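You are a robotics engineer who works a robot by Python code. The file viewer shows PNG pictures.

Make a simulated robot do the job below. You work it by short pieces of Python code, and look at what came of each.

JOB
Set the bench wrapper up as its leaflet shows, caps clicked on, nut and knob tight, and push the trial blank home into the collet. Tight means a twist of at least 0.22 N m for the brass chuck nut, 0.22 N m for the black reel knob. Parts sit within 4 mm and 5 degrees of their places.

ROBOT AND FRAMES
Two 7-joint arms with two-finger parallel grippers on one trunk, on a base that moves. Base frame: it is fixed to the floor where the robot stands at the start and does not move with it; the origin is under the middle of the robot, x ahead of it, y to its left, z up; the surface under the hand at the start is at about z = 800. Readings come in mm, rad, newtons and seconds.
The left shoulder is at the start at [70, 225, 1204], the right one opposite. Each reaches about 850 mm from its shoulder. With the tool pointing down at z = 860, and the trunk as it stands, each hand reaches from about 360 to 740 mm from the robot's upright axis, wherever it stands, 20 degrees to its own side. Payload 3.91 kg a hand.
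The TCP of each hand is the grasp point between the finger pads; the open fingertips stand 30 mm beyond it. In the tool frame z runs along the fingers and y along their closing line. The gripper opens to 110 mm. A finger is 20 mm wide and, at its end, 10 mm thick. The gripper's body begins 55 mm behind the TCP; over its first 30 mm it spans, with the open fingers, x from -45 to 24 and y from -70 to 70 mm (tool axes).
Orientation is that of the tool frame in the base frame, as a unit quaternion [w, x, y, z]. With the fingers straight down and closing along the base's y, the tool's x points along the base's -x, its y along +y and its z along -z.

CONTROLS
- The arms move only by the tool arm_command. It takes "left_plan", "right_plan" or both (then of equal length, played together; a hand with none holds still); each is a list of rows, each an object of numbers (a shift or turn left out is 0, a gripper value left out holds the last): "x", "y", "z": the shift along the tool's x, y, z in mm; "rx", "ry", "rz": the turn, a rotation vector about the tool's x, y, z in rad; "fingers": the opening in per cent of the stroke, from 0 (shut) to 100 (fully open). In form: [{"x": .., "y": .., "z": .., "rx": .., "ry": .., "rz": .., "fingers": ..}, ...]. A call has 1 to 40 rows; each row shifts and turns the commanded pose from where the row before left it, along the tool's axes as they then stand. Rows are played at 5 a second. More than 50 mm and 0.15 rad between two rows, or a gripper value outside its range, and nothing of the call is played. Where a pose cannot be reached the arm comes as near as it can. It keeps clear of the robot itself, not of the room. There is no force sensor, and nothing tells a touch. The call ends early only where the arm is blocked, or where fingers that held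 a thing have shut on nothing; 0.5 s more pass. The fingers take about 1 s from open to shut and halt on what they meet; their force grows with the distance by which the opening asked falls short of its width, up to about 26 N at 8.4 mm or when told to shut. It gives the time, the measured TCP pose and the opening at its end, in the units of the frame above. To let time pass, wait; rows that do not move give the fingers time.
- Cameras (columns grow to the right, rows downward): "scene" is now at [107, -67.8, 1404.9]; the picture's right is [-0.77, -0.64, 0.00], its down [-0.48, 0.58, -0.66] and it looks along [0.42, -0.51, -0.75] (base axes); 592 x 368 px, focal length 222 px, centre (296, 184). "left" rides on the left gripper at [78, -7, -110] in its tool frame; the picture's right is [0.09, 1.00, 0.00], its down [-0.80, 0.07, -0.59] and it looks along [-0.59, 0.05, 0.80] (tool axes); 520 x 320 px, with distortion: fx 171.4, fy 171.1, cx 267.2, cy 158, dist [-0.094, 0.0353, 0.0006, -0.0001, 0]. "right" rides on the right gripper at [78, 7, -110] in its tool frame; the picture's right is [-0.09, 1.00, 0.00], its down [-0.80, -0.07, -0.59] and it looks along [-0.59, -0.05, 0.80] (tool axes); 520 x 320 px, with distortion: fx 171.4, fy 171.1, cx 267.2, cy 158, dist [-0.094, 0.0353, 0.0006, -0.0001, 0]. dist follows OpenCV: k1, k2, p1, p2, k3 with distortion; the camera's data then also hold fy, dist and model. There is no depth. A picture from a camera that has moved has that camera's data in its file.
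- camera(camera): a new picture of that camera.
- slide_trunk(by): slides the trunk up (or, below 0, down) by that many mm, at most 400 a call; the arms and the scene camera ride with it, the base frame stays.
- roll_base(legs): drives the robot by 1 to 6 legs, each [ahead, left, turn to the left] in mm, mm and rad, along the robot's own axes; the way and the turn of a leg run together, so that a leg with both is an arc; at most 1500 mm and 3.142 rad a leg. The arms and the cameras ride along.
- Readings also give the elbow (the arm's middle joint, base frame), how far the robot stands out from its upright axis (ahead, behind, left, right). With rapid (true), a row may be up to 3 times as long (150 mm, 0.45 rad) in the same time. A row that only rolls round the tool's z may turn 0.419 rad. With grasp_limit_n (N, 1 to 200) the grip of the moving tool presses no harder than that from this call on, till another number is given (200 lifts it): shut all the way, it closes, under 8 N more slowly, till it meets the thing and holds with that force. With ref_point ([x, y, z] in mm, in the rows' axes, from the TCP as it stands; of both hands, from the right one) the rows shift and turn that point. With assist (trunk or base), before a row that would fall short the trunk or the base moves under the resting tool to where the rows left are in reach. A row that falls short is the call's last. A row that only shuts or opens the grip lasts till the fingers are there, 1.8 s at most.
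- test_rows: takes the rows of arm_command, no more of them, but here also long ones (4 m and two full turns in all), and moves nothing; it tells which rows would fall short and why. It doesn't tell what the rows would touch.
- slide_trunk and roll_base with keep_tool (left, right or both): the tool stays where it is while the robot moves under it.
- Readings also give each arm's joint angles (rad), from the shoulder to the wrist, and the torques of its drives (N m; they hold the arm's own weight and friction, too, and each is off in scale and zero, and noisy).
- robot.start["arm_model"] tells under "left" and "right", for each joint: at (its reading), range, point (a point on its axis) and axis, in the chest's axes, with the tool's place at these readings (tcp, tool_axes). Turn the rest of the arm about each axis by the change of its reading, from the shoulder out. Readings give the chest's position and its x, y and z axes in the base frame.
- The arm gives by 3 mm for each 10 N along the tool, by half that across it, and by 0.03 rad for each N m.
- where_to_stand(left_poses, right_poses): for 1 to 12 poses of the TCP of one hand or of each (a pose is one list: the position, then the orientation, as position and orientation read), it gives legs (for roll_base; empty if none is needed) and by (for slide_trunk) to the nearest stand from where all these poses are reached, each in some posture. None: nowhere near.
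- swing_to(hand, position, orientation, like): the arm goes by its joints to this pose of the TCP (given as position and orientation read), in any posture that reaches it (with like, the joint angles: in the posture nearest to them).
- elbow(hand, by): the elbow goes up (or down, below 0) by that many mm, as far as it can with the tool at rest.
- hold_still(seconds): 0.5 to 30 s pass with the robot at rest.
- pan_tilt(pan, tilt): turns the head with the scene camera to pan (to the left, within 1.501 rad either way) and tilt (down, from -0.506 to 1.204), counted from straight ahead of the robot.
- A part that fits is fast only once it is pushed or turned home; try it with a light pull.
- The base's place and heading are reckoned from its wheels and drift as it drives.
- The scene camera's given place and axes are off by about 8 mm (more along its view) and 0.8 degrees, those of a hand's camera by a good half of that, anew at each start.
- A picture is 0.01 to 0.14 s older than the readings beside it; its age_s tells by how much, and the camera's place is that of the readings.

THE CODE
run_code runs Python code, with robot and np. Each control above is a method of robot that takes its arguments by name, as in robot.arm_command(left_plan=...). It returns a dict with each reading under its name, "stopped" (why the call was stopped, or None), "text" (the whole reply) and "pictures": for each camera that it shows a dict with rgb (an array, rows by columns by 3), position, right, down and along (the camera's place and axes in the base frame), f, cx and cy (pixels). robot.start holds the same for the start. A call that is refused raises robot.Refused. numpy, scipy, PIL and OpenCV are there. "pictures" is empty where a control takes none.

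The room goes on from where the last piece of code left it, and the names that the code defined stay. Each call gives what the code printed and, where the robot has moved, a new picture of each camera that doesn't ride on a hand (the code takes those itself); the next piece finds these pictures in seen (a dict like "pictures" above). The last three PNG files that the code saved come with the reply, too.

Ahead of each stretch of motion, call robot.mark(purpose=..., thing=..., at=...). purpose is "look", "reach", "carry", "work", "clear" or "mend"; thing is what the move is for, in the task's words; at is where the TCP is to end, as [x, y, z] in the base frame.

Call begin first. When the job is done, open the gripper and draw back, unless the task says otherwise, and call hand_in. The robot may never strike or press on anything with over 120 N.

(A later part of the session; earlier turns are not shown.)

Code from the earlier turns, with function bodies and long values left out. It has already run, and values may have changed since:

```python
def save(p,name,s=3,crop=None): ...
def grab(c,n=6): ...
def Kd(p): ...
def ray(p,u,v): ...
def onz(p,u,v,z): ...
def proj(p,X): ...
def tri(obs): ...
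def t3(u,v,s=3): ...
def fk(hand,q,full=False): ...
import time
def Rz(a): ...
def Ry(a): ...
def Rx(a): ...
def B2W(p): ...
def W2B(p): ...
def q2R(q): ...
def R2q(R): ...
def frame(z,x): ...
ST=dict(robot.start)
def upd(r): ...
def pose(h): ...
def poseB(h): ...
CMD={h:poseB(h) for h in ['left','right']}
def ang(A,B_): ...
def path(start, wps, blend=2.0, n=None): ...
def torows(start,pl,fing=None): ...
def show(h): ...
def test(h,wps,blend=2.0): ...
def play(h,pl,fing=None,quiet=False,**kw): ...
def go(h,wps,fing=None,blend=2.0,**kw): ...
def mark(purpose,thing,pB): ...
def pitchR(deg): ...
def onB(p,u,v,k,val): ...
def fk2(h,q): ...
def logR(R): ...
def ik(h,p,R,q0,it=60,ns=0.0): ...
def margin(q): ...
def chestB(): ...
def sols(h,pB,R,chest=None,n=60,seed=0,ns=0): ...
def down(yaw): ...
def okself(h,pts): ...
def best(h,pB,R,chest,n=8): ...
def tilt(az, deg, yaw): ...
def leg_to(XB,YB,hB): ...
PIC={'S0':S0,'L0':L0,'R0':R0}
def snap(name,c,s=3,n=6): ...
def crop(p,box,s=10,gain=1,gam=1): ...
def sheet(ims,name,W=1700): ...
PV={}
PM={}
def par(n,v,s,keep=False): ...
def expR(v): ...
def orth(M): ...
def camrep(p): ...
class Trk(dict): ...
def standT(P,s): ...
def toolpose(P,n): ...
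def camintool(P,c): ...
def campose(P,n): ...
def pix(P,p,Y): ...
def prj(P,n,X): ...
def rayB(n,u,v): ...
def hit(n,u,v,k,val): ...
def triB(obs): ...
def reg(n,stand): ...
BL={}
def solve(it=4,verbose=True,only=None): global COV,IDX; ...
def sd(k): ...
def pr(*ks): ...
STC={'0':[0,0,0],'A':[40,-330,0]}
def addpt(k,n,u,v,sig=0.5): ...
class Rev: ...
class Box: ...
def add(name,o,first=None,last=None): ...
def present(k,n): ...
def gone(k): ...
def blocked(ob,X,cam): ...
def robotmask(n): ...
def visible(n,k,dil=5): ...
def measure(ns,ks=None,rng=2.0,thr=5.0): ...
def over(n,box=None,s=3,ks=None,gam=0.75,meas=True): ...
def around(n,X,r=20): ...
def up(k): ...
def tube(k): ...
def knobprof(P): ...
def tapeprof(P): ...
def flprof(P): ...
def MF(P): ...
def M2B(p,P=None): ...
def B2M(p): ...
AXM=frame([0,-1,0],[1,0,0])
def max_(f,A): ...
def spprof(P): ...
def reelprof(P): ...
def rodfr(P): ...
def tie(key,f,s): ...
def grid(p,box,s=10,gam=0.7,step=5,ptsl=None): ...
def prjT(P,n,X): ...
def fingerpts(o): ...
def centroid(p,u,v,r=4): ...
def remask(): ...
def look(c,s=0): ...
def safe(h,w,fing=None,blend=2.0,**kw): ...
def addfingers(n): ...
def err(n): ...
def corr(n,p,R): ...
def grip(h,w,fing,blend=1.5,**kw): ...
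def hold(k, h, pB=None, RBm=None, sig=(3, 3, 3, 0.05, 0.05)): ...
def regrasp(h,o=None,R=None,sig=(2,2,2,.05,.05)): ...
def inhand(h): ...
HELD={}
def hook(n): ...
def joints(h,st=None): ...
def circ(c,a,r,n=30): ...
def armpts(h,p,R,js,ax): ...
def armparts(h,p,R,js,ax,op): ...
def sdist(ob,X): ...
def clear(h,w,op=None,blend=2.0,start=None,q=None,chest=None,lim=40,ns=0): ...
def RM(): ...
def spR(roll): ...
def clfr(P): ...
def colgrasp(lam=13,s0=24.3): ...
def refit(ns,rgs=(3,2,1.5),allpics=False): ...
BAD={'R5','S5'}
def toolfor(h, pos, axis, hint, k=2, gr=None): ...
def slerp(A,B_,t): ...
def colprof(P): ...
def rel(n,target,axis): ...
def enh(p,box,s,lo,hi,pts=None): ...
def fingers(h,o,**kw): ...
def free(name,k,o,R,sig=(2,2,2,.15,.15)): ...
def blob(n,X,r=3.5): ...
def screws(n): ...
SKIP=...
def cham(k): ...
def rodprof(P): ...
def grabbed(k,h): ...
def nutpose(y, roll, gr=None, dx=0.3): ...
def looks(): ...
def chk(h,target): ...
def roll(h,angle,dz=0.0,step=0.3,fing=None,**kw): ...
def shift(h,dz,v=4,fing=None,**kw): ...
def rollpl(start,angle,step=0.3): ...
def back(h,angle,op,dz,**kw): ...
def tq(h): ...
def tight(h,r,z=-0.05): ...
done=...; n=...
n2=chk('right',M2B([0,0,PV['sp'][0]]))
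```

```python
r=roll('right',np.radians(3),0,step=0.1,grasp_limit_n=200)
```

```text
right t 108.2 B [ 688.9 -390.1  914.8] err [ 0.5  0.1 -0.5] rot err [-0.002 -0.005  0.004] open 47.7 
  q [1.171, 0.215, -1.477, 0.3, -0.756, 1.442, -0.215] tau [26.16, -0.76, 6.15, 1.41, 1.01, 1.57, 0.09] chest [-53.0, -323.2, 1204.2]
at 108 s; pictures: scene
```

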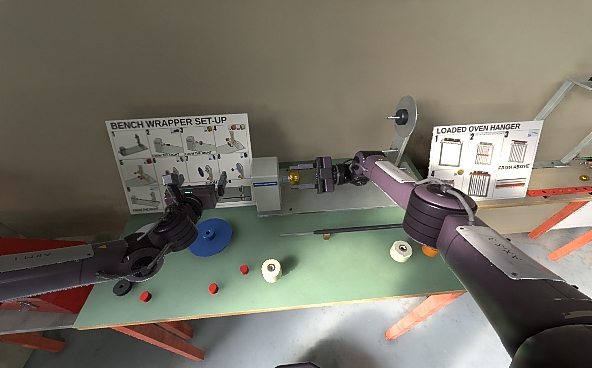

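```python
back('right',np.radians(170),57,0)
regrasp('right');n=chk('right',M2B([0,0,PV['sp'][0]]))
r=roll('right',np.radians(20),0,step=0.2)
n2=chk('right',M2B([0,0,PV['sp'][0]]))
sheet([crop(PIC[x],(230,95,305,180),12) for x in(n,n2)],'b.png',1900)
```

```text
right t 113.4 B [ 688.6 -388.6  916.1] err [0.2 1.6 0.8] rot err [-0.002 -0.007  0.004] open 47.9 
  q [1.082, 0.333, -1.684, 0.518, 0.527, 1.349, -2.061] tau [22.11, 1.79, 5.85, -0.85, 1.41, -0.41, -0.02] chest [-55.2, -323.5, 1204.6]
R30 noise [ 0.   0.1 -0.4] [0.    0.    0.001] err [-0.4  1.9  0.8] [-0.002 -0.005  0.004]
part origin - target (M axes) [ -0.09 -36.33  -0.06] axis [-0.022 -0.998  0.053]
right t 114.8 B [ 689.  -388.9  916.5] err [0.6 1.3 1.2] rot err [ 0.001 -0.025  0.002] open 47.6 
  q [1.091, 0.365, -1.658, 0.578, 0.386, 1.333, -1.857] tau [17.17, 2.36, 3.98, -0.58, 0.24, 0.22, 0.57] chest [-55.2, -323.7, 1204.7]
R31 noise [-0.3  0.2 -0.5] [-0.001  0.     0.   ] err [-0.   1.5  1.3] [ 0.001 -0.025  0.001]
part origin - target (M axes) [  0.03 -36.78   0.02] axis [ 0.002 -0.997  0.073]
at 115 s; pictures: scene, b.png
```

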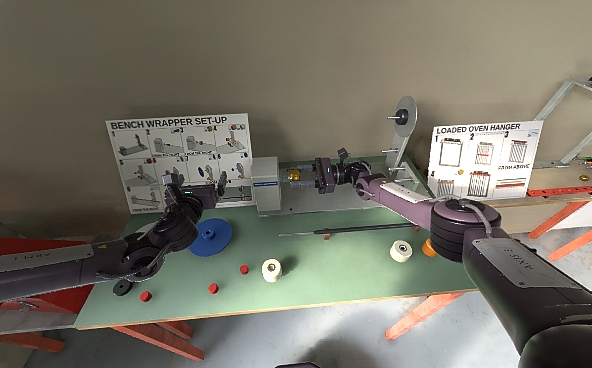

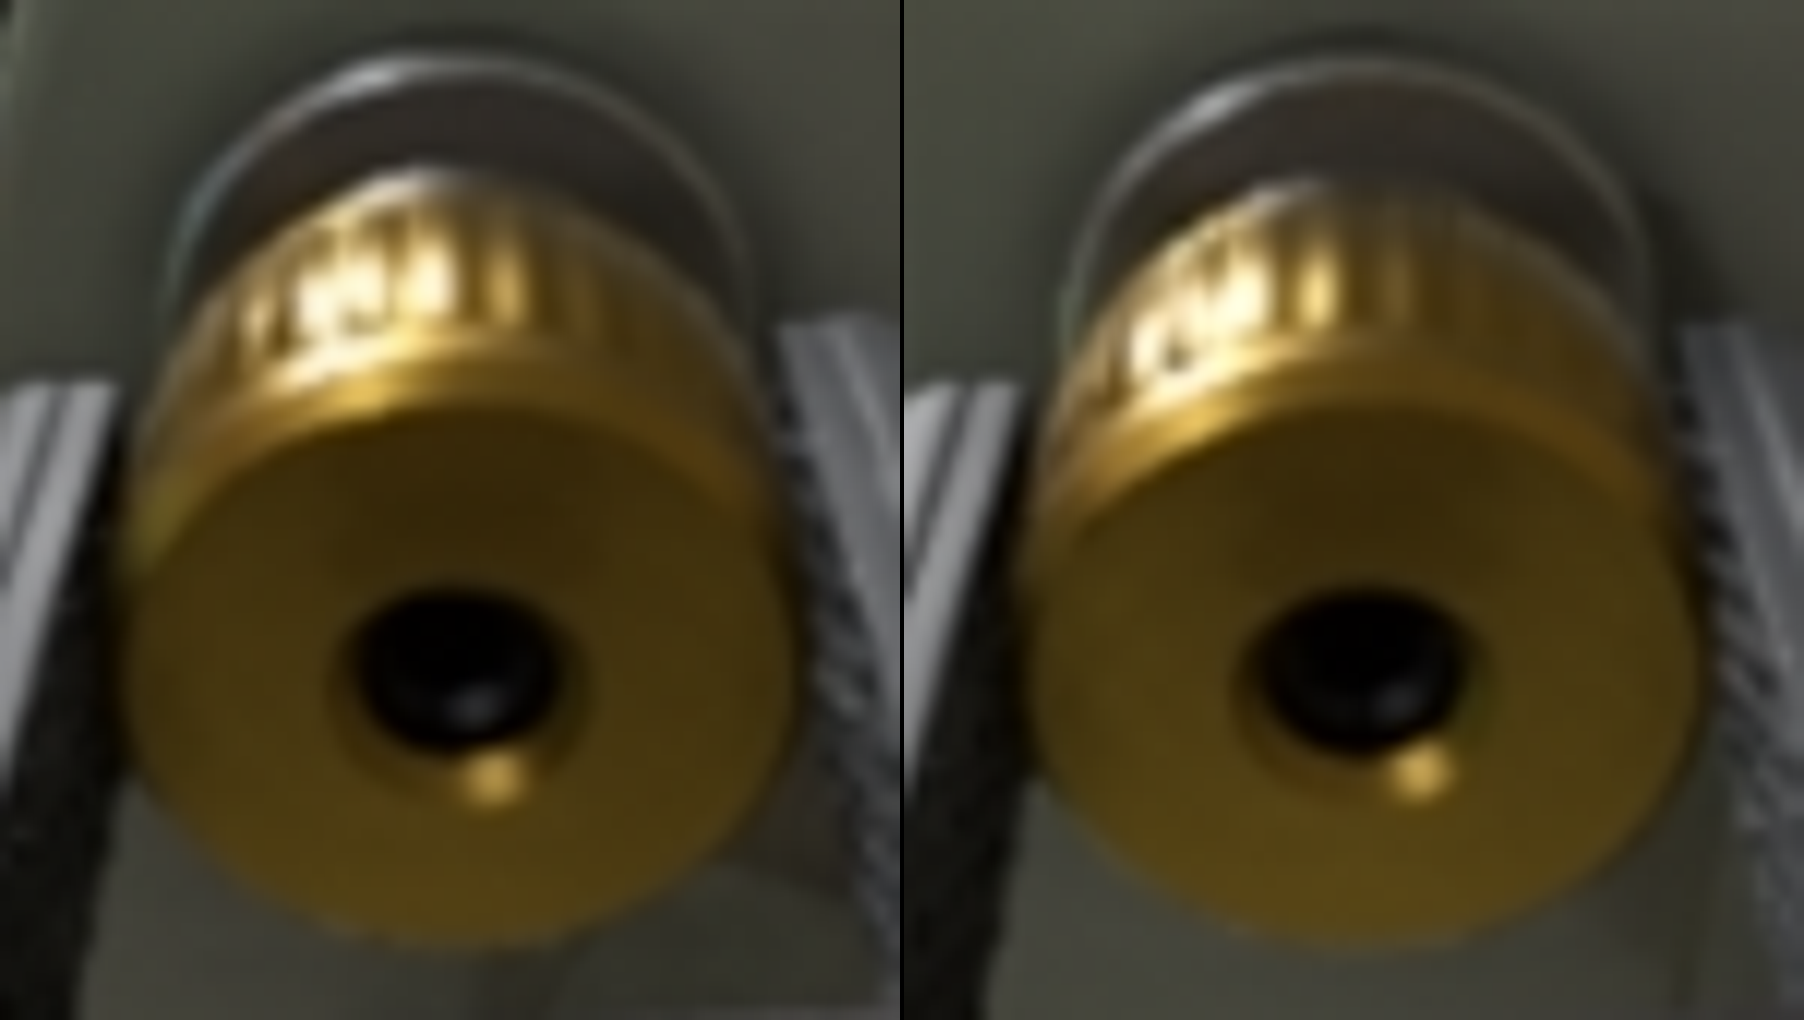

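```python
def drop(n):
    BAD.add(n)
    for k in [k for k in BL if k[0]==n]: BL.pop(k)
for i in [17,18,19,22,23,24,25,26,27,28,29,30,31]: drop('R%d'%i)
solve(3);pr('he_right','ma','sp','pins','pin3','reel')
for uv in [(1385,0),(1240,170),(1110,335)]: print('left wall',hit('L0',*t3(*uv),2,0))
yw=hit('L0',*t3(1240,170),2,0)[1]
for n_,uv in [('R6',(680,77)),('R6',(340,155)),('R15',(1060,0)),('R15',(890,185))]: print('corner',hit(n_,*t3(*uv),1,yw))
def okself(h,pts): return 300
AXL=frame([0,-1,0],[-1,0,0])
tB=[('orange',[461,-742,834],down(0)),('orange up',[461,-742,890],down(0)),('white1 up',[440,-289,890],down(0)),('cap2',[412,-139,833],down(0)),('knob',[437,92,835],down(0)),('tape',[567,64,848],down(0)),
('pin1',[659,-650,897],AXL),('pin2',[712,-712,897],AXL),('pin3',[783,-712,918],AXL),('reel',[800,-700,1038],AXL)]
for st in [(200,-560,0,1204),(200,-600,0,1204),(220,-560,-.2,1204),(200,-520,-.2,1204),(170,-560,-.2,1204),(170,-520,-.35,1204),(170,-560,-.2,1150),(140,-560,-.2,1120)]:
    o=[]
    for nme,p,R in tB:
        m_,q,pts=best('left',p,R,(np.array([st[0],st[1],st[3]]),Rz(st[2])),n=14);o.append('%s %.2f'%(nme,m_)+('' if q is None else ' (%.1f,%.1f,%.1f)'%(q[1],q[3],q[5])))
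    print(st,'; '.join(o))
```

```text
n 17104 median |r| 0.2 rms 0.438
he_right [-1.8824 -0.5367  0.1529 -0.0036 -0.003   0.0041] +- [0.1881 0.0838 0.3088 0.0008 0.0006 0.0005]
ma [ 688.7708 -322.7969   -0.0079] +- [0.2177 0.2941 0.001 ]
sp [915.53  25.6   12.65  15.77  46.43  12.31] +- [0.27 0.08 0.49 0.06 0.18 0.08]
pins [  26.74  897.21 -369.41    2.86] +- [0.33 0.43 0.53 0.2 ]
pin3 [  98.05  918.18 -367.82] +- [4.34 3.58 3.27]
reel [ 115.73 1036.8  -415.52   65.47    3.     24.23   17.05 -359.14    3.  ] +- [2.47 1.41 1.78 0.33 1.   0.17 0.25 2.41 0.7 ]
left wall [-356.485 1010.671    0.   ]
left wall [ -76.991 1009.425    0.   ]
left wall [ 353.138 1005.19     0.   ]
corner [ 918.895 1009.425 1118.595]
corner [ 916.483 1009.425 2046.088]
corner [ 917.859 1009.425 1543.109]
corner [ 938.882 1009.425 1011.539]
(200, -560, 0, 1204) orange 0.10 (-0.3,1.6,-1.9); orange up -1.00; white1 up -1.00; cap2 0.21 (0.0,2.3,-0.2); knob 0.44 (0.7,1.5,0.3); tape 0.47 (1.9,1.3,0.4); pin1 0.79 (0.4,1.4,0.6); pin2 0.61 (0.2,1.1,0.6); pin3 0.46 (0.1,0.7,0.8); reel 0.55 (0.2,1.0,0.6)
(200, -600, 0, 1204) orange 0.07 (-0.2,1.8,-1.9); orange up -1.00; white1 up -1.00; cap2 0.32 (0.1,2.2,-0.1); knob 0.41 (0.8,1.4,0.5); tape 0.32 (2.0,1.2,0.6); pin1 0.77 (0.5,1.5,0.6); pin2 0.71 (0.3,1.2,0.6); pin3 0.57 (0.2,0.8,0.8); reel 0.61 (0.3,1.0,0.6)
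(220, -560, -0.2, 1204) orange 0.06 (-0.1,1.8,-1.9); orange up -1.00; white1 up -1.00; cap2 0.17 (0.5,2.3,-0.2); knob 0.69 (1.0,1.5,0.3); tape 0.46 (0.8,1.5,0.5); pin1 0.82 (0.7,1.7,0.5); pin2 0.90 (0.5,1.4,0.5); pin3 0.79 (0.4,1.2,0.6); reel 0.66 (0.5,1.4,0.5)
(200, -520, -0.2, 1204) orange 0.10 (-0.3,1.6,-1.9); orange up -1.00; white1 up -1.00; cap2 0.10 (-0.2,2.4,-1.9); knob 0.63 (0.9,1.7,0.3); tape 0.42 (0.7,1.6,0.4); pin1 0.89 (0.6,1.6,0.5); pin2 0.77 (0.4,1.3,0.5); pin3 0.67 (0.3,1.0,0.6); reel 0.67 (0.3,1.2,0.5)
(170, -560, -0.2, 1204) orange 0.08 (-0.2,1.7,-1.9); orange up -1.00; white1 up -1.00; cap2 0.23 (0.3,2.3,-0.2); knob 0.60 (0.9,1.5,0.4); tape 0.33 (0.8,1.4,0.6); pin1 0.90 (0.7,1.5,0.6); pin2 0.82 (0.4,1.2,0.6); pin3 0.71 (0.3,0.9,0.8); reel 0.63 (0.4,1.1,0.6)
(170, -520, -0.35, 1204) orange 0.19 (-0.2,1.6,0.1); orange up 0.20 (-0.2,1.7,0.3); white1 up -1.00; cap2 0.14 (0.5,2.4,-0.2); knob 0.65 (1.0,1.6,0.3); tape 0.52 (0.9,1.5,0.5); pin1 0.90 (0.7,1.6,0.5); pin2 0.90 (0.5,1.3,0.5); pin3 0.81 (0.4,1.0,0.6); reel 0.67 (0.5,1.2,0.5)
(170, -560, -0.2, 1150) orange -1.00; orange up -1.00; white1 up -1.00; cap2 0.13 (0.2,2.4,-0.0); knob 0.63 (0.8,1.6,0.5); tape 0.46 (0.7,1.4,0.6); pin1 0.80 (0.7,1.7,0.5); pin2 0.77 (0.4,1.4,0.5); pin3 0.71 (0.4,1.0,0.6); reel 0.57 (0.4,1.2,0.5)
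(140, -560, -0.2, 1120) orange -1.00; orange up -1.00; white1 up -1.00; cap2 0.15 (0.1,2.4,0.1); knob 0.59 (0.8,1.5,0.6); tape 0.43 (0.7,1.4,0.7); pin1 0.76 (0.6,1.6,0.5); pin2 0.73 (0.4,1.3,0.5); pin3 0.66 (0.3,0.9,0.7); reel 0.52 (0.3,1.0,0.6)
at 115 s; pictures: none, as the robot has not moved
```

```python
def quick(h,p,R,chest,seeds):
    c,C=chest;b=(-1,None)
    for s in seeds:
        q,ok=ik(h,C.T@(np.array(p)-c),C.T@R,s,it=36,ns=0.25)
        if ok:
            m_=min(margin(q).min(),1.5-q[1])
            if m_>b[0]: b=(m_,q)
    return b
SD=[[0,.3,-.3,1.8,0,-1.6,0],[1.4,.5,-1.8,1.7,-1.1,0,2.3],[1.4,.5,-1.8,1.7,-1.1,0,1.0]];SI=[[.9,.3,-1.3,1.1,-.3,.6,2.2]]
G1=[('or',[461,-742,834]),('or+',[461,-742,885]),('w2+',[459,-651,885]),('w1+',[440,-289,885]),('c3+',[455,-214,865]),('c2+',[412,-139,865]),('c1',[410,28,833])]
G2=[('knob',[437,92,835]),('tape',[567,64,848]),('tape+',[567,64,885]),('fl+',[565,-105,885])]
res=[];t0=time.time()
for hd in (0,-.25,-.5):
  for xs in (260,300,340):
    for ys in (-330,-400,-470):
      for z in (1204,1270,1330):
        C=Rz(hd);c=np.array([xs,ys,z])-C@[69,225,0];ch=(c,C)
        a={k:quick('left',p,AXL,ch,SI) for k,p in [('pin3',[783,-712,918]),('pin1',[659,-650,897])]}
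        if min(v[0] for v in a.values())<.3: continue
        a.update({k:quick('left',p,down(-0.3 if p[1]<-500 else 0),ch,SD) for k,p in G1});b={k:quick('left',p,down(0.3),ch,SD) for k,p in G2}
        res.append((min(v[0] for v in a.values()),min(v[0] for v in b.values()),hd,c.round(),{k:round(v[0],2) for k,v in {**a,**b}.items()}))
print(time.time()-t0)
for r_ in sorted(res,key=lambda x:-x[0])[:14]: print(round(r_[0],2),round(r_[1],2),r_[2],r_[3],' '.join('%s %.2f'%kv for kv in r_[4].items()))
```

```text
9.038702011108398
0.17 -1 0 [ 231. -695. 1330.] pin3 0.48 pin1 0.87 or 0.40 or+ 0.26 w2+ 0.32 w1+ 0.17 c3+ 0.18 c2+ 0.30 c1 0.53 knob 0.40 tape -1.00 tape+ 0.48 fl+ 0.29
0.11 -1 -0.25 [ 177. -671. 1330.] pin3 0.48 pin1 0.73 or 0.40 or+ 0.26 w2+ 0.32 w1+ 0.11 c3+ 0.15 c2+ 0.30 c1 0.52 knob 0.41 tape -1.00 tape+ 0.49 fl+ 0.29
0.11 0.26 0 [ 231. -625. 1330.] pin3 0.39 pin1 0.89 or 0.40 or+ 0.26 w2+ 0.27 w1+ 0.23 c3+ 0.12 c2+ 0.11 c1 0.43 knob 0.51 tape 0.52 tape+ 0.41 fl+ 0.26
0.1 0.28 0 [ 271. -695. 1330.] pin3 0.75 pin1 0.78 or 0.41 or+ 0.27 w2+ 0.30 w1+ 0.11 c3+ 0.10 c2+ 0.26 c1 0.51 knob 0.51 tape 0.47 tape+ 0.53 fl+ 0.28
0.09 0.12 0 [ 271. -695. 1270.] pin3 0.75 pin1 0.67 or 0.24 or+ 0.09 w2+ 0.15 w1+ 0.14 c3+ 0.16 c2+ 0.14 c1 0.33 knob 0.46 tape 0.46 tape+ 0.35 fl+ 0.12
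0.09 0.11 -0.25 [ 217. -671. 1270.] pin3 0.81 pin1 0.54 or 0.24 or+ 0.09 w2+ 0.15 w1+ 0.13 c3+ 0.15 c2+ 0.14 c1 0.33 knob 0.46 tape 0.45 tape+ 0.35 fl+ 0.11
0.09 0.13 0 [ 231. -695. 1270.] pin3 0.72 pin1 0.75 or 0.24 or+ 0.09 w2+ 0.14 w1+ 0.13 c3+ 0.15 c2+ 0.14 c1 0.34 knob 0.49 tape 0.52 tape+ 0.40 fl+ 0.13
0.08 0.11 0 [ 191. -625. 1270.] pin3 0.41 pin1 0.82 or 0.24 or+ 0.09 w2+ 0.08 w1+ 0.14 c3+ 0.16 c2+ 0.15 c1 0.27 knob 0.36 tape 0.39 tape+ 0.29 fl+ 0.11
0.08 0.13 -0.25 [ 177. -671. 1270.] pin3 0.75 pin1 0.61 or 0.23 or+ 0.08 w2+ 0.14 w1+ 0.11 c3+ 0.15 c2+ 0.14 c1 0.34 knob 0.49 tape 0.52 tape+ 0.40 fl+ 0.13
0.08 0.11 -0.25 [ 137. -601. 1270.] pin3 0.40 pin1 0.83 or 0.23 or+ 0.09 w2+ 0.08 w1+ 0.15 c3+ 0.15 c2+ 0.14 c1 0.27 knob 0.36 tape 0.39 tape+ 0.29 fl+ 0.11
0.08 0.16 0 [ 191. -695. 1270.] pin3 0.49 pin1 0.80 or 0.23 or+ 0.08 w2+ 0.11 w1+ 0.11 c3+ 0.14 c2+ 0.14 c1 0.36 knob 0.53 tape 0.31 tape+ 0.49 fl+ 0.16
0.08 0.13 -0.5 [ 132. -634. 1270.] pin3 0.78 pin1 0.51 or 0.23 or+ 0.08 w2+ 0.13 w1+ 0.10 c3+ 0.14 c2+ 0.14 c1 0.34 knob 0.49 tape 0.52 tape+ 0.40 fl+ 0.13
0.08 0.09 -0.5 [ 132. -564. 1270.] pin3 0.77 pin1 0.65 or 0.23 or+ 0.08 w2+ 0.09 w1+ 0.08 c3+ 0.15 c2+ 0.12 c1 0.26 knob 0.34 tape 0.34 tape+ 0.25 fl+ 0.09
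0.08 0.11 -0.5 [  92. -564. 1270.] pin3 0.40 pin1 0.70 or 0.23 or+ 0.09 w2+ 0.08 w1+ 0.14 c3+ 0.15 c2+ 0.14 c1 0.27 knob 0.36 tape 0.39 tape+ 0.29 fl+ 0.11
at 115 s; pictures: none, as the robot has not moved
```

```python
LEAN=np.radians(20)
def leanpick(yaw): return Rz(yaw)@pitchR(90-np.degrees(LEAN))
INL=Rz(LEAN)@AXL
res=[];t0=time.time()
for hd in (0,-.2,-.4):
  for xs in (200,240,280):
    for ys in (-330,-390,-450):
      for z in (1204,1260,1320):
        C=Rz(hd);c=np.array([xs,ys,z])-C@[69,225,0];ch=(c,C)
        if np.hypot(c[0]-385,c[1]+820)<335: continue
        a={k:quick('left',p,INL,ch,SI) for k,p in [('pin3',[775,-712,918]),('pin1',[650,-650,897])]}
        b={'reel':quick('left',[801,-700,1037],AXL,ch,SI)}
        if min(v[0] for v in {**a,**b}.values())<.3: continue
        a.update({k:quick('left',np.array(p)-[8,0,0],leanpick(np.clip(np.arctan2(p[1]-ys,p[0]-xs)*.6,-.6,.6)),ch,SD[:1]) for k,p in G1});b.update({k:quick('left',p,down(0.3),ch,SD) for k,p in G2})
        res.append((min(v[0] for v in a.values()),min(v[0] for v in b.values()),hd,c.round(),{k:round(v[0],2) for k,v in {**a,**b}.items()}))
print(time.time()-t0)
for r_ in sorted(res,key=lambda x:-x[0])[:12]: print(round(r_[0],2),round(r_[1],2),r_[2],r_[3],' '.join('%s %.2f'%kv for kv in r_[4].items()))
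```

```text
2.8554434776306152
0.09 0.23 -0.4 [ 129. -570. 1320.] pin3 0.81 pin1 0.84 or 0.65 or+ 0.52 w2+ 0.40 w1+ 0.09 c3+ 0.22 c2+ 0.15 c1 0.33 reel 0.70 knob 0.47 tape 0.49 tape+ 0.38 fl+ 0.23
0.08 -1 -0.4 [  89. -630. 1320.] pin3 0.70 pin1 0.78 or 0.67 or+ 0.53 w2+ 0.34 w1+ 0.19 c3+ 0.08 c2+ 0.22 c1 0.62 reel 0.48 knob 0.52 tape -1.00 tape+ 0.36 fl+ 0.29
0.08 0.25 -0.4 [  89. -570. 1320.] pin3 0.58 pin1 0.89 or 0.59 or+ 0.55 w2+ 0.46 w1+ 0.19 c3+ 0.24 c2+ 0.08 c1 0.52 reel 0.39 knob 0.49 tape 0.55 tape+ 0.43 fl+ 0.25
0.07 0.25 -0.2 [ 128. -597. 1320.] pin3 0.57 pin1 0.94 or 0.58 or+ 0.55 w2+ 0.46 w1+ 0.19 c3+ 0.30 c2+ 0.07 c1 0.50 reel 0.40 knob 0.50 tape 0.55 tape+ 0.43 fl+ 0.25
0.07 0.03 -0.4 [  49. -630. 1204.] pin3 0.88 pin1 0.64 or 0.38 or+ 0.23 w2+ 0.17 w1+ 0.07 c3+ 0.25 c2+ 0.26 c1 0.41 reel 0.46 knob 0.34 tape 0.43 tape+ 0.37 fl+ 0.03
0.06 -1 -0.2 [  88. -657. 1260.] pin3 0.70 pin1 0.81 or 0.54 or+ 0.40 w2+ 0.27 w1+ 0.14 c3+ 0.06 c2+ 0.16 c1 0.55 reel 0.34 knob 0.50 tape -1.00 tape+ 0.32 fl+ 0.17
0.06 -1 -0.4 [  49. -630. 1260.] pin3 0.71 pin1 0.73 or 0.54 or+ 0.40 w2+ 0.27 w1+ 0.10 c3+ 0.06 c2+ 0.20 c1 0.56 reel 0.34 knob 0.50 tape -1.00 tape+ 0.32 fl+ 0.17
0.06 0.03 -0.2 [  88. -657. 1204.] pin3 0.83 pin1 0.74 or 0.38 or+ 0.23 w2+ 0.17 w1+ 0.06 c3+ 0.27 c2+ 0.27 c1 0.41 reel 0.46 knob 0.34 tape 0.42 tape+ 0.37 fl+ 0.03
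0.03 0.22 -0.2 [ 168. -537. 1320.] pin3 0.55 pin1 0.86 or 0.44 or+ 0.45 w2+ 0.54 w1+ 0.03 c3+ 0.21 c2+ 0.21 c1 0.33 reel 0.62 knob 0.40 tape 0.41 tape+ 0.30 fl+ 0.22
0.01 0.22 -0.4 [ 129. -510. 1320.] pin3 0.67 pin1 0.93 or 0.48 or+ 0.50 w2+ 0.54 w1+ 0.01 c3+ 0.17 c2+ 0.13 c1 0.33 reel 0.63 knob 0.40 tape 0.41 tape+ 0.30 fl+ 0.22
-1 0.07 0 [ 131. -555. 1204.] pin3 0.41 pin1 0.78 or 0.30 or+ 0.25 w2+ 0.23 w1+ -1.00 c3+ 0.07 c2+ 0.10 c1 0.30 reel 0.30 knob 0.13 tape 0.18 tape+ 0.09 fl+ 0.07
-1 0.05 0 [ 171. -555. 1204.] pin3 0.50 pin1 0.85 or 0.34 or+ 0.24 w2+ 0.22 w1+ -1.00 c3+ -1.00 c2+ 0.04 c1 0.26 reel 0.45 knob 0.11 tape 0.14 tape+ 0.06 fl+ 0.05
at 115 s; pictures: none, as the robot has not moved
```

```python
res=[];t0=time.time()
for hd in (-.2,-.4):
  for xs,z in [(215,1290),(240,1320),(265,1345),(290,1370)]:
    for ys in (-370,-420):
        C=Rz(hd);c=np.array([xs,ys,z])-C@[69,225,0];ch=(c,C)
        a={k:quick('left',p,INL,ch,SI)+(0,) for k,p in [('pin3',[775,-712,918])]}
        b={'reel':quick('left',[801,-700,1037],AXL,ch,SI)+(0,)}
        a.update({k:max([quick('left',np.array(p),leanpick(y),ch,SD[:1])+(y,) for y in(-1.2,-.8,-.4,0,.4)],key=lambda x:x[0]) for k,p in G1[1:]});b.update({k:quick('left',p,down(0.3),ch,SD)+(0,) for k,p in G2})
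        print(hd,c.round(),round(np.hypot(c[0]-385,c[1]+820)),' '.join('%s %.2f@%.1f'%(k,v[0],v[2]) for k,v in {**a,**b}.items()))
        if xs==240 and ys==-370: print([(k,v[1].round(2).tolist()) for k,v in a.items()])
```

```text
-0.2 [ 103. -577. 1290.] 373 pin3 0.49@0.0 or+ 0.44@-0.8 w2+ 0.48@-0.8 w1+ 0.13@0.4 c3+ 0.02@-1.2 c2+ 0.11@-0.4 c1 0.47@0.4 reel 0.26@0.0 knob 0.39@0.0 tape 0.45@0.0 tape+ 0.35@0.0 fl+ 0.18@0.0
-0.2 [ 103. -627. 1290.] 342 pin3 0.61@0.0 or+ 0.52@-0.8 w2+ 0.39@-0.4 w1+ -1.00@-1.2 c3+ 0.11@-0.8 c2+ 0.18@-0.4 c1 0.57@0.4 reel 0.35@0.0 knob 0.49@0.0 tape 0.48@0.0 tape+ 0.47@0.0 fl+ 0.21@0.0
-0.2 [ 128. -577. 1320.] 354 pin3 0.52@0.0 or+ 0.50@-0.8 w2+ 0.53@-0.4 w1+ 0.22@0.0 c3+ 0.33@0.4 c2+ 0.14@-0.4 c1 0.49@0.4 reel 0.36@0.0 knob 0.46@0.0 tape 0.51@0.0 tape+ 0.40@0.0 fl+ 0.24@0.0
[('pin3', [0.73, 0.15, -0.86, 0.55, -0.41, 0.75, 1.93]), ('or+', [0.09, 0.1, -0.97, 1.77, -0.01, -1.42, 0.39]), ('w2+', [0.09, 0.38, -1.07, 1.98, 0.19, -1.48, 0.73]), ('w1+', [-0.79, -0.0, 0.6, 2.3, -0.98, -1.0, 0.81]), ('c3+', [-0.64, -0.07, 0.74, 2.15, -0.86, -1.08, 0.87]), ('c2+', [0.56, -0.26, 2.0, 1.97, -0.73, -1.75, -1.44]), ('c1', [0.13, 0.09, 1.75, 1.5, -0.86, -1.34, -0.3])]
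-0.2 [ 128. -627. 1320.] 322 pin3 0.64@0.0 or+ 0.60@-0.8 w2+ 0.43@0.0 w1+ 0.24@0.4 c3+ 0.14@0.4 c2+ 0.23@-0.4 c1 0.65@0.4 reel 0.44@0.0 knob 0.56@0.0 tape 0.49@0.0 tape+ 0.51@0.0 fl+ 0.27@0.0
-0.2 [ 153. -577. 1345.] 336 pin3 0.55@0.0 or+ 0.54@-0.8 w2+ 0.56@-0.4 w1+ 0.31@-0.4 c3+ 0.35@0.4 c2+ 0.29@0.0 c1 0.46@0.4 reel 0.47@0.0 knob 0.53@0.0 tape 0.55@0.0 tape+ 0.44@0.0 fl+ 0.30@0.0
-0.2 [ 153. -627. 1345.] 302 pin3 0.67@0.0 or+ 0.63@-0.8 w2+ 0.48@0.0 w1+ 0.32@0.0 c3+ 0.30@0.4 c2+ 0.27@-0.4 c1 0.56@0.4 reel 0.56@0.0 knob 0.63@0.0 tape 0.51@0.0 tape+ 0.54@0.0 fl+ 0.32@0.0
-0.2 [ 178. -577. 1370.] 320 pin3 0.55@0.0 or+ 0.57@-0.8 w2+ 0.61@-0.4 w1+ 0.28@-0.8 c3+ 0.35@-0.4 c2+ 0.34@0.0 c1 0.43@0.4 reel 0.57@0.0 knob 0.60@0.0 tape 0.60@0.0 tape+ 0.49@0.0 fl+ 0.37@0.0
-0.2 [ 178. -627. 1370.] 283 pin3 0.68@0.0 or+ 0.67@-0.8 w2+ 0.52@0.0 w1+ 0.31@-0.4 c3+ 0.35@0.0 c2+ 0.28@0.4 c1 0.50@0.4 reel 0.66@0.0 knob 0.66@0.0 tape 0.49@0.0 tape+ 0.59@0.0 fl+ 0.38@0.0
-0.4 [  64. -550. 1290.] 419 pin3 0.50@0.0 or+ 0.46@-0.8 w2+ 0.48@-0.8 w1+ 0.02@0.4 c3+ 0.05@-0.8 c2+ 0.20@-0.4 c1 0.53@0.4 reel 0.26@0.0 knob 0.39@0.0 tape 0.45@0.0 tape+ 0.35@0.0 fl+ 0.18@0.0
-0.4 [  64. -600. 1290.] 389 pin3 0.62@0.0 or+ 0.52@-0.8 w2+ 0.39@-0.4 w1+ 0.00@-1.2 c3+ 0.13@-0.4 c2+ 0.27@0.0 c1 0.58@0.4 reel 0.34@0.0 knob 0.49@0.0 tape 0.49@0.0 tape+ 0.47@0.0 fl+ 0.21@0.0
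-0.4 [  89. -550. 1320.] 401 pin3 0.52@0.0 or+ 0.51@-0.8 w2+ 0.53@-0.4 w1+ 0.21@0.0 c3+ 0.28@0.4 c2+ 0.22@-0.4 c1 0.43@0.0 reel 0.36@0.0 knob 0.46@0.0 tape 0.50@0.0 tape+ 0.40@0.0 fl+ 0.24@0.0
[('pin3', [0.69, 0.29, -0.71, 0.56, -0.4, 0.75, 1.94]), ('or+', [0.07, 0.11, -0.78, 1.77, 0.06, -1.42, 0.33]), ('w2+', [0.01, 0.38, -0.88, 1.98, 0.28, -1.48, 0.65]), ('w1+', [-0.83, -0.07, 0.7, 2.3, -0.95, -0.97, 0.87]), ('c3+', [-0.68, -0.12, 0.86, 2.15, -0.87, -1.05, 0.97]), ('c2+', [0.58, -0.18, 2.14, 1.98, -0.64, -1.74, -1.5]), ('c1', [0.19, 0.25, 2.1, 1.37, -1.03, -1.51, -0.67])]
-0.4 [  89. -600. 1320.] 369 pin3 0.65@0.0 or+ 0.58@-0.8 w2+ 0.43@0.0 w1+ 0.24@0.4 c3+ 0.18@-0.8 c2+ 0.30@0.0 c1 0.49@0.4 reel 0.44@0.0 knob 0.56@0.0 tape 0.50@0.0 tape+ 0.51@0.0 fl+ 0.27@0.0
-0.4 [ 114. -550. 1345.] 382 pin3 0.56@0.0 or+ 0.55@-0.8 w2+ 0.56@-0.4 w1+ 0.29@-0.4 c3+ 0.30@-0.4 c2+ 0.31@0.0 c1 0.35@0.4 reel 0.47@0.0 knob 0.52@0.0 tape 0.55@0.0 tape+ 0.44@0.0 fl+ 0.30@0.0
-0.4 [ 114. -600. 1345.] 349 pin3 0.68@0.0 or+ 0.63@-0.8 w2+ 0.47@0.0 w1+ 0.29@-0.4 c3+ 0.32@0.0 c2+ 0.26@0.0 c1 0.41@-1.2 reel 0.57@0.0 knob 0.62@0.0 tape 0.51@0.0 tape+ 0.54@0.0 fl+ 0.32@0.0
-0.4 [ 139. -550. 1370.] 365 pin3 0.57@0.0 or+ 0.59@-0.8 w2+ 0.61@-0.4 w1+ 0.25@-0.8 c3+ 0.35@-0.4 c2+ 0.27@-0.4 c1 0.43@0.4 reel 0.58@0.0 knob 0.60@0.0 tape 0.60@0.0 tape+ 0.48@0.0 fl+ 0.37@0.0
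-0.4 [ 139. -600. 1370.] 330 pin3 0.69@0.0 or+ 0.67@-0.8 w2+ 0.52@0.0 w1+ 0.29@-0.4 c3+ 0.30@-0.4 c2+ 0.31@0.0 c1 0.44@0.4 reel 0.68@0.0 knob 0.66@0.0 tape 0.49@0.0 tape+ 0.59@0.0 fl+ 0.38@0.0
at 115 s; pictures: none, as the robot has not moved
```

```python
HELD.pop('right');free('nut2','nut',M2B([0,-36.3,PV['sp'][0]]),RM()@AXM,(.3,1,.3,.003,.003));gone('collet4')
p0,R0c=CMD['right'];Rp=Rz(np.radians(68))@pitchR(18)@Rz(np.pi)
w=[(p0-R0c[:,2]*42,None,22),([545,-400,910],Rp)]
clear('right',w,op=62,ns=.3)
mark('clear','brass chuck nut',w[1][0])
pl=path(CMD['right'],w);t_=robot.test_rows(right_plan=torows(CMD['right'],pl))['text'];print(t_)
if 'every' in t_:
    play('right',[CMD['right']]+pl,{0:60,5:110})
    mark('reach','orange roller',[461,-742,834])
    r=upd(robot.slide_trunk(by=156));print(r['stopped'],ST['chest position'],poseB('left')[0],poseB('right')[0])
    if not r['stopped']:
        r=upd(robot.roll_base(legs=[leg_to(130,-575,-0.4)]));print(r['stopped'])
        r=upd(robot.pan_tilt(pan=0.75,tilt=0.95));print(r['text'])
    for h in CMD: CMD[h]=poseB(h)
    print(CMD)
    STAND='B';STC['B']=[130,-575,0];par('standB',[0,0,0],[8,8,.02])
    m=looks();nl=look('left');nr=look('right')
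    sheet([over(m,None,3)],'a.png');sheet([over(nl,None,3)],'b.png');sheet([over(nr,None,3)],'c.png')
```

```text
8 rows; end q [ 1.03  1.07 -1.59  1.84 -0.06  0.32 -2.11] least margin (np.float64(0.48), 1, 4) 
   {'fing-nut2': (5.9, 4), 'fing-spindle': (16.0, 0), 'body-rod': (36.4, 4), 'wrist-pin1': (37.1, 2)}
every row is in reach
right t 118.6 B [ 547.5 -400.3  908.6] err [ 2.5 -0.3 -1.4] rot err [-0.002 -0.006  0.002] open 110.0 
  q [1.436, 1.009, -2.136, 1.838, 0.227, 0.305, -1.95] tau [12.76, 0.3, 7.66, 2.11, 1.63, 0.44, -0.04] chest [-56.3, -322.9, 1203.8]
None [-53.6, -322.9, 1361.4] [ 650.996 -110.04  1121.7  ] [ 547.484 -400.369 1063.2  ]
None
time_s: 125.1
left_position: [551.0, -815.6, 1120.3]
left_orientation: [0.221, 0.727, -0.272, 0.591]
left_opening: 109.8
left_joint angles: [1.452, 0.988, -2.162, 1.937, 0.675, -0.888, -1.787]
left_joint torques: [13.66, 0.31, 8.1, 0.91, 1.7, 0.18, 0.12]
left_elbow: [442.7, -386.3, 1328.0]
right_position: [282.1, -965.6, 1063.8]
right_orientation: [-0.136, 0.785, 0.193, 0.572]
right_opening: 110.0
right_joint angles: [1.445, 1.004, -2.154, 1.838, 0.239, 0.302, -1.946]
right_joint torques: [13.26, 0.68, 7.57, 2.31, 1.7, 0.37, -0.05]
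right_elbow: [-174.9, -1091.4, 1329.1]
trunk travel left (down, up): [-856.0, 84.0]
robot x, y, heading: [-52.8, -578.7, -0.72]
stands out: [641.0, 265.0, 545.0, 547.0]
chest position: [-47.9, -580.6, 1360.4]
chest axes: [[0.7552, -0.6555, -0.0039], [0.6555, 0.7552, -0.0001], [0.003, -0.0025, 1.0]]
head pan, tilt: [0.75, 0.949]
{'left': (array([ 772.933, -609.409, 1120.3  ]), array([[ 0.188, -0.396,  0.899],
       [-0.081, -0.918, -0.387],
       [ 0.979, -0.   , -0.204]])), 'right': (array([ 562.384, -834.079, 1063.8  ]), array([[ 0.213,  0.707,  0.674],
       [ 0.223, -0.707,  0.671],
       [ 0.951,  0.007, -0.308]]))}
at 125 s; pictures: scene, a.png, b.png, c.png
```

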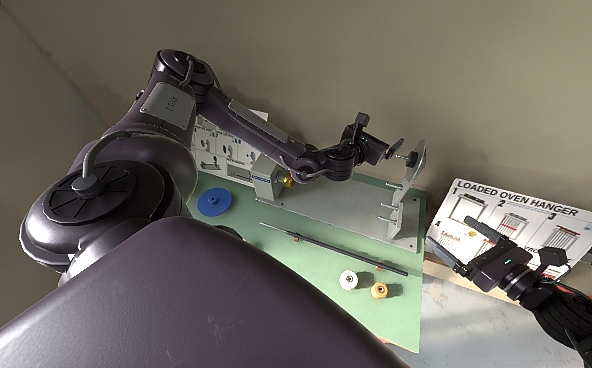

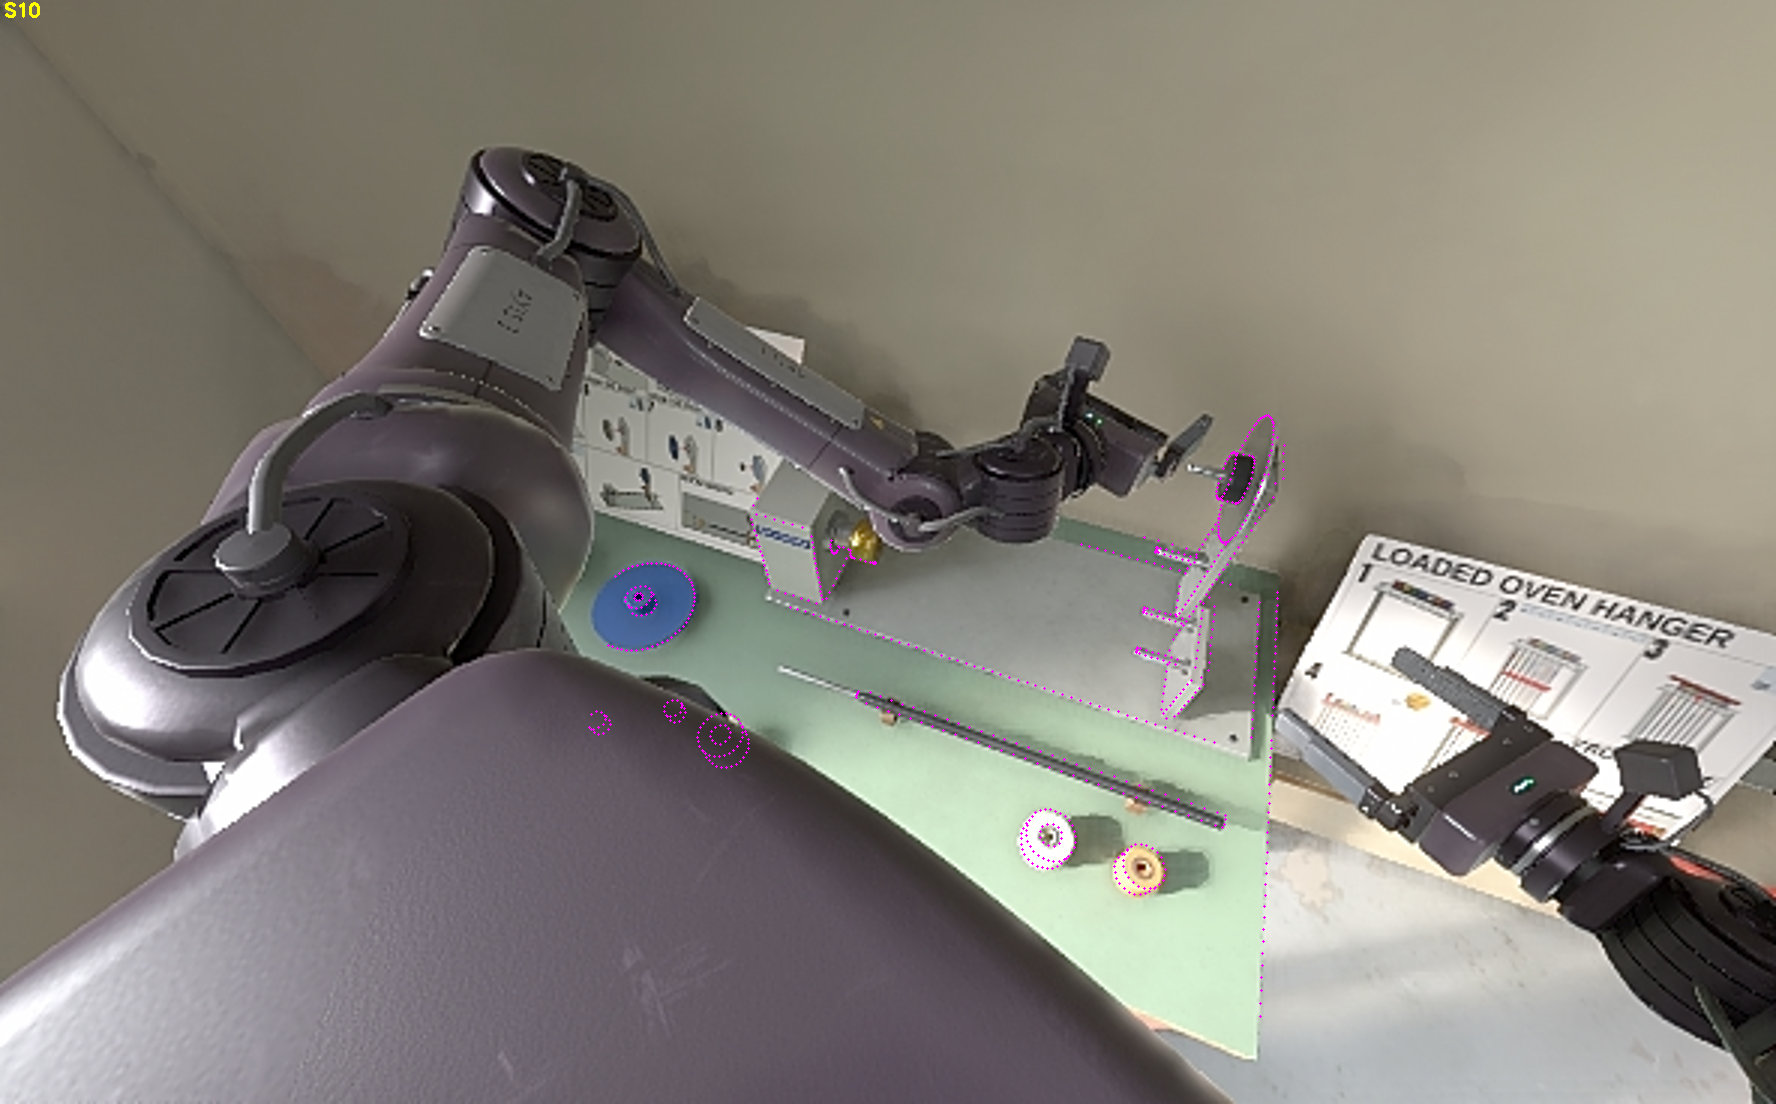

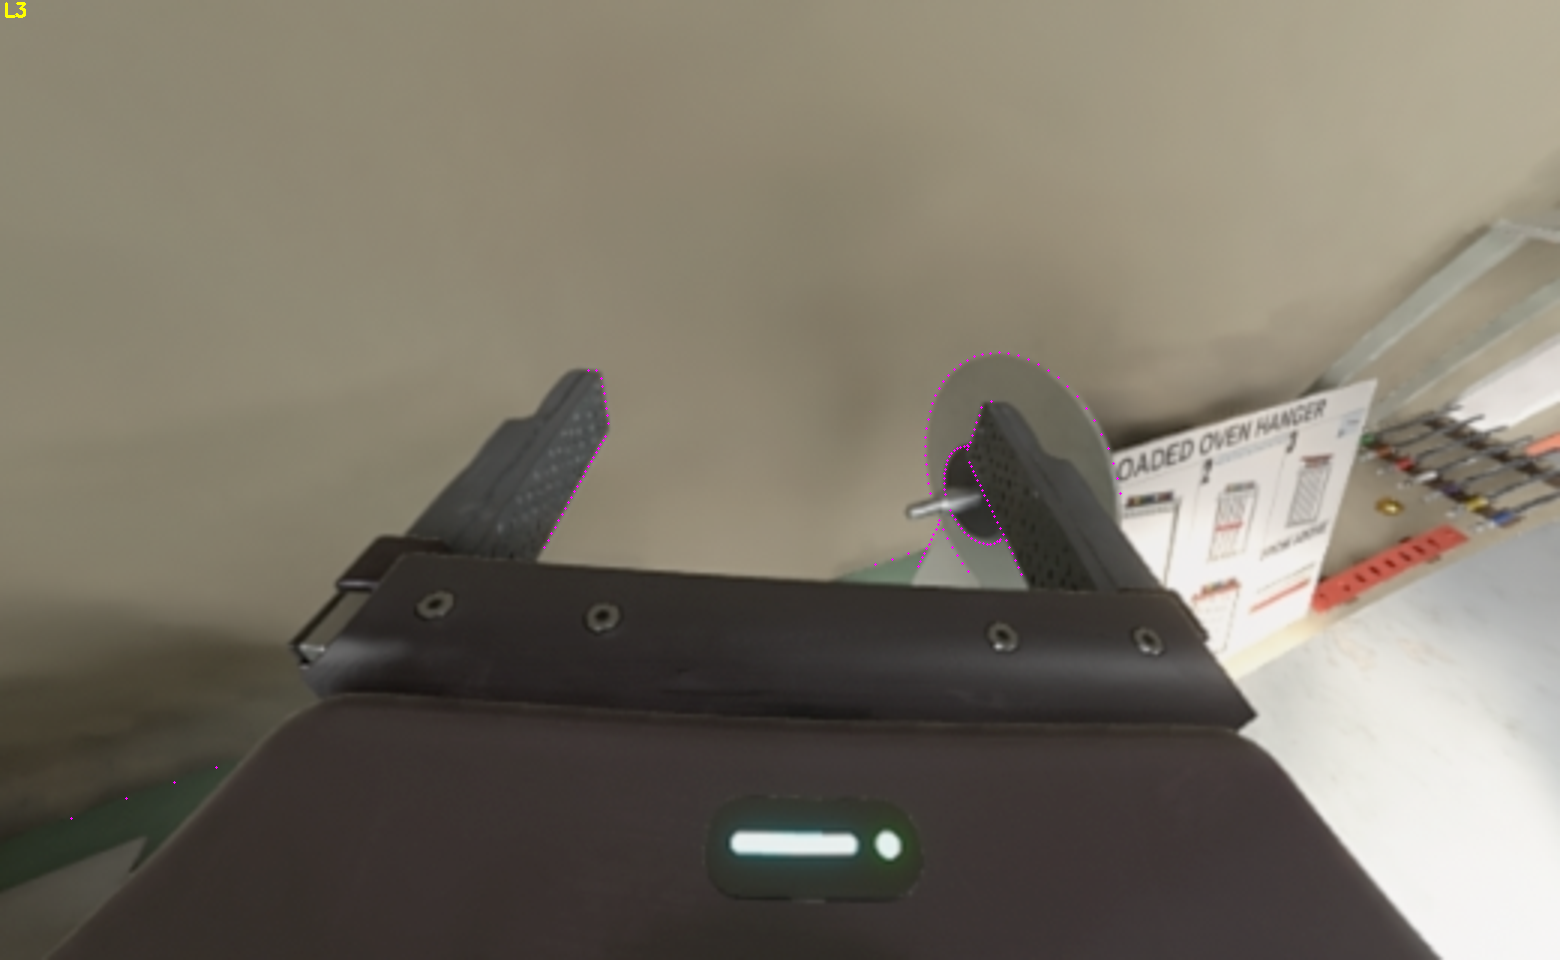

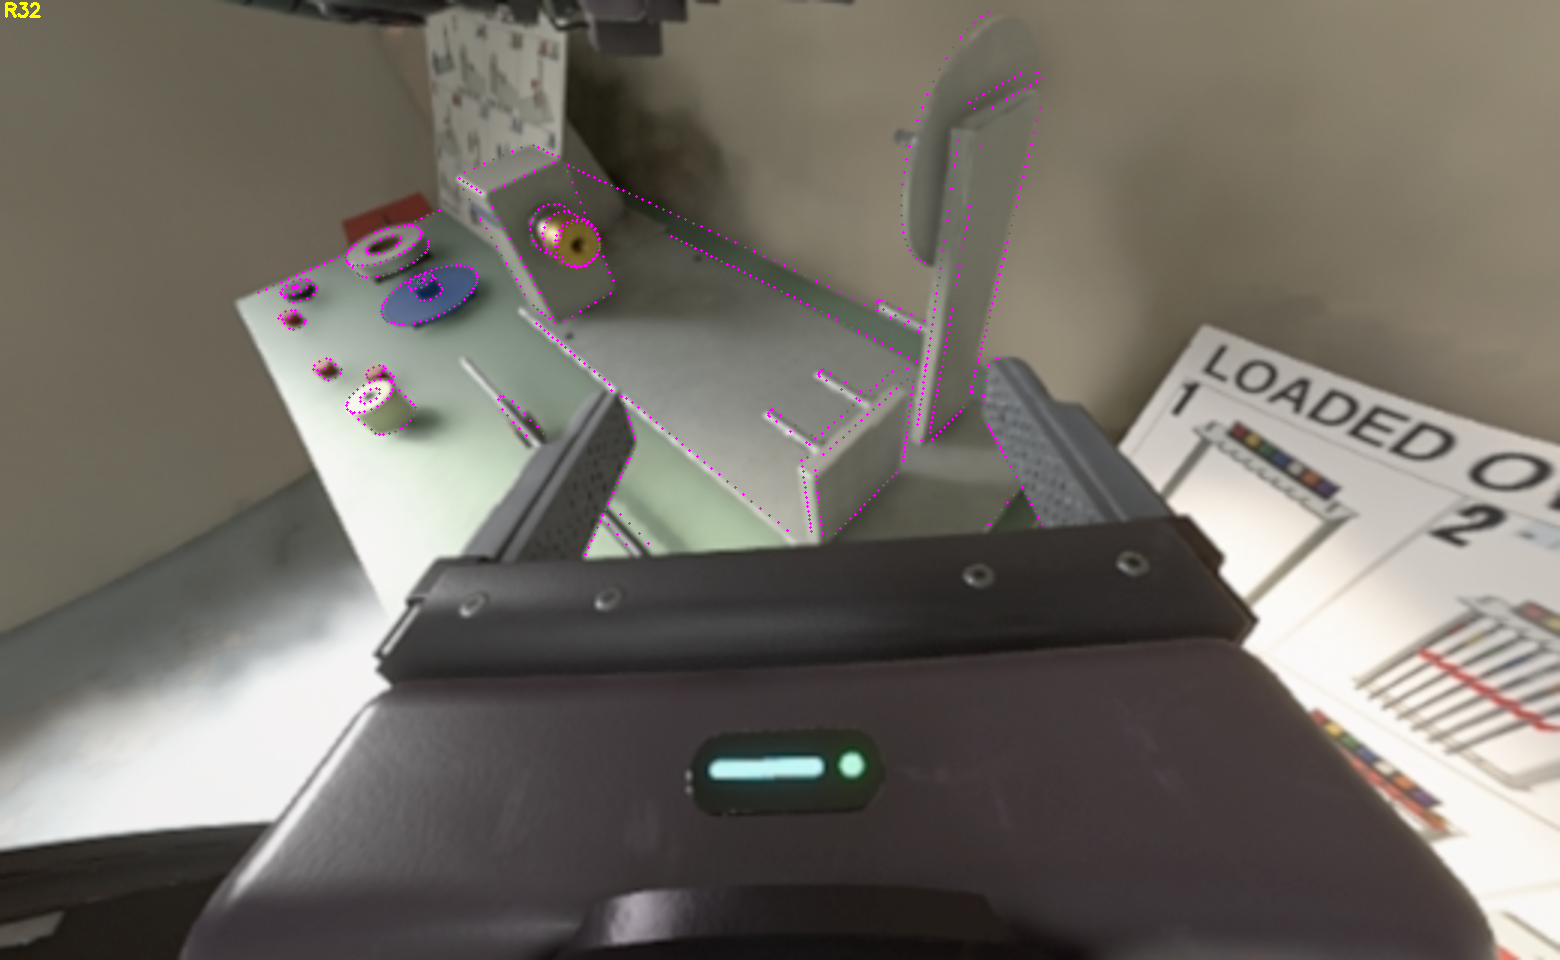

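```python
HID=['spindle','pin1','pin2','pin3','white1','cap1','cap2','cap3','knob','tape']
def looks():
    m=look('scene');SKIP.update({(m,x) for x in HID});screws(m);return m
SKIP.update({(m,x) for x in HID});PV['post'][4]=1056;PM['post'][4]=1056
screws(nr);addpt('stud',nl,*t3(908,513),.7);addpt('stud',nr,*t3(897,136),1.0)
refit([m,nl,nr],allpics=True);pr('standB','pins','pin3','reel','post','steady','he_left','orange','white')
def pickpose(k,yaw,low=3.0,xoff=0.0):
    # leaning grasp: the part's axis crosses the pads' middle 13 mm above the lowest fingertip corner
    R=leanpick(yaw);tipz=PV['zt'][0]+low+10*np.sin(LEAN);fw=Rz(yaw)[:,0]
    return np.r_[PV[k+'_xy'],tipz]+fw*xoff-R[:,2]*30,R
pg,Rg=pickpose('orange',-0.8,3,4.0)
w=[([600,-590,1040],Rz(-0.6)@pitchR(42)@Rz(np.pi/2)),(pg+[-6,6,55],Rg)]
clear('left',w+[(pg,Rg,15)],op=60,ns=.3)
mark('reach','orange roller',pg)
r=safe('left',w,fing=58)
if r:
    n=look('left');screws(n);refit([n]);pr('orange','orange_xy','he_left')
    sheet([over(n,None,3)],'a.png');sheet([over(n,(200,20,330,150),7),crop(PIC[n],(200,20,330,150),7)],'b.png',1900)
```

```text
L3 noise [0.  0.  0.2] [-0.  0. -0.] err [2.6 0.4 1.4] [-0.001 -0.     0.005]
R32 noise [ 0.3  0.6 -0.2] [ 0. -0. -0.] err [ 2.8 -0.1  0.1] [0.001 0.001 0.002]
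standB [ 2.1988 -2.9817  0.0045] +- [0.6153 0.844  0.0012]
pins [  26.7   897.59 -369.41    2.54] +- [0.23 0.38 0.47 0.15]
pin3 [ 100.65  915.92 -369.57] +- [1.41 1.34 1.1 ]
reel [ 120.83 1034.61 -418.36   65.84    3.     24.37   17.26 -361.86    3.  ] +- [0.51 0.38 0.45 0.15 1.   0.12 0.2  1.74 0.7 ]
post [ 115.46   33.15 -423.39   12.38 1056.46] +- [0.8  0.74 0.69 0.8  1.82]
steady [  49.7811 -423.9106   12.2251  919.7836] +- [0.6018 0.4973 0.4186 1.4655]
he_left [-2.2706  0.9525  6.5706  0.0032  0.0105  0.0012] +- [0.2118 0.1238 0.2986 0.0015 0.001  0.0007]
orange [32.68 19.9   8.  ] +- [0.21 0.06 0.01]
white [35.35 24.5  10.62] +- [0.09 0.04 0.09]
29 rows; end q [-0.01  0.19 -0.91  1.64  0.18 -1.18  0.36] least margin (np.float64(0.2), 12, 4) 
   {'fing-table': (3.0, 28), 'fing-orange': (10.1, 28), 'fing-rod': (25.9, 26), 'fing-white2': (29.1, 28)}
left t 130.6 B [ 451.5 -734.4  894. ] err [-0.6 -1.9  3.4] rot err [0.001 0.001 0.002] open 58.2 
  q [0.159, 0.332, -0.944, 1.831, -0.529, -1.319, 1.138] tau [6.78, -3.86, 3.35, 7.24, 0.36, 0.08, 0.1] chest [-47.1, -581.2, 1361.8]
L4 noise [0.1 0.6 0.4] [ 0.  0. -0.] err [ 2.1 -1.7  3. ] [0.    0.003 0.006]
orange [32.56 19.94  8.  ] +- [0.17 0.05 0.01]
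orange_xy [ 462.55 -743.18] +- [0.28 0.3 ]
he_left [-2.2447  0.9496  6.4768  0.0032  0.0106  0.0011] +- [0.2041 0.1156 0.2898 0.0014 0.0009 0.0006]
at 131 s; pictures: scene, a.png, b.png
```

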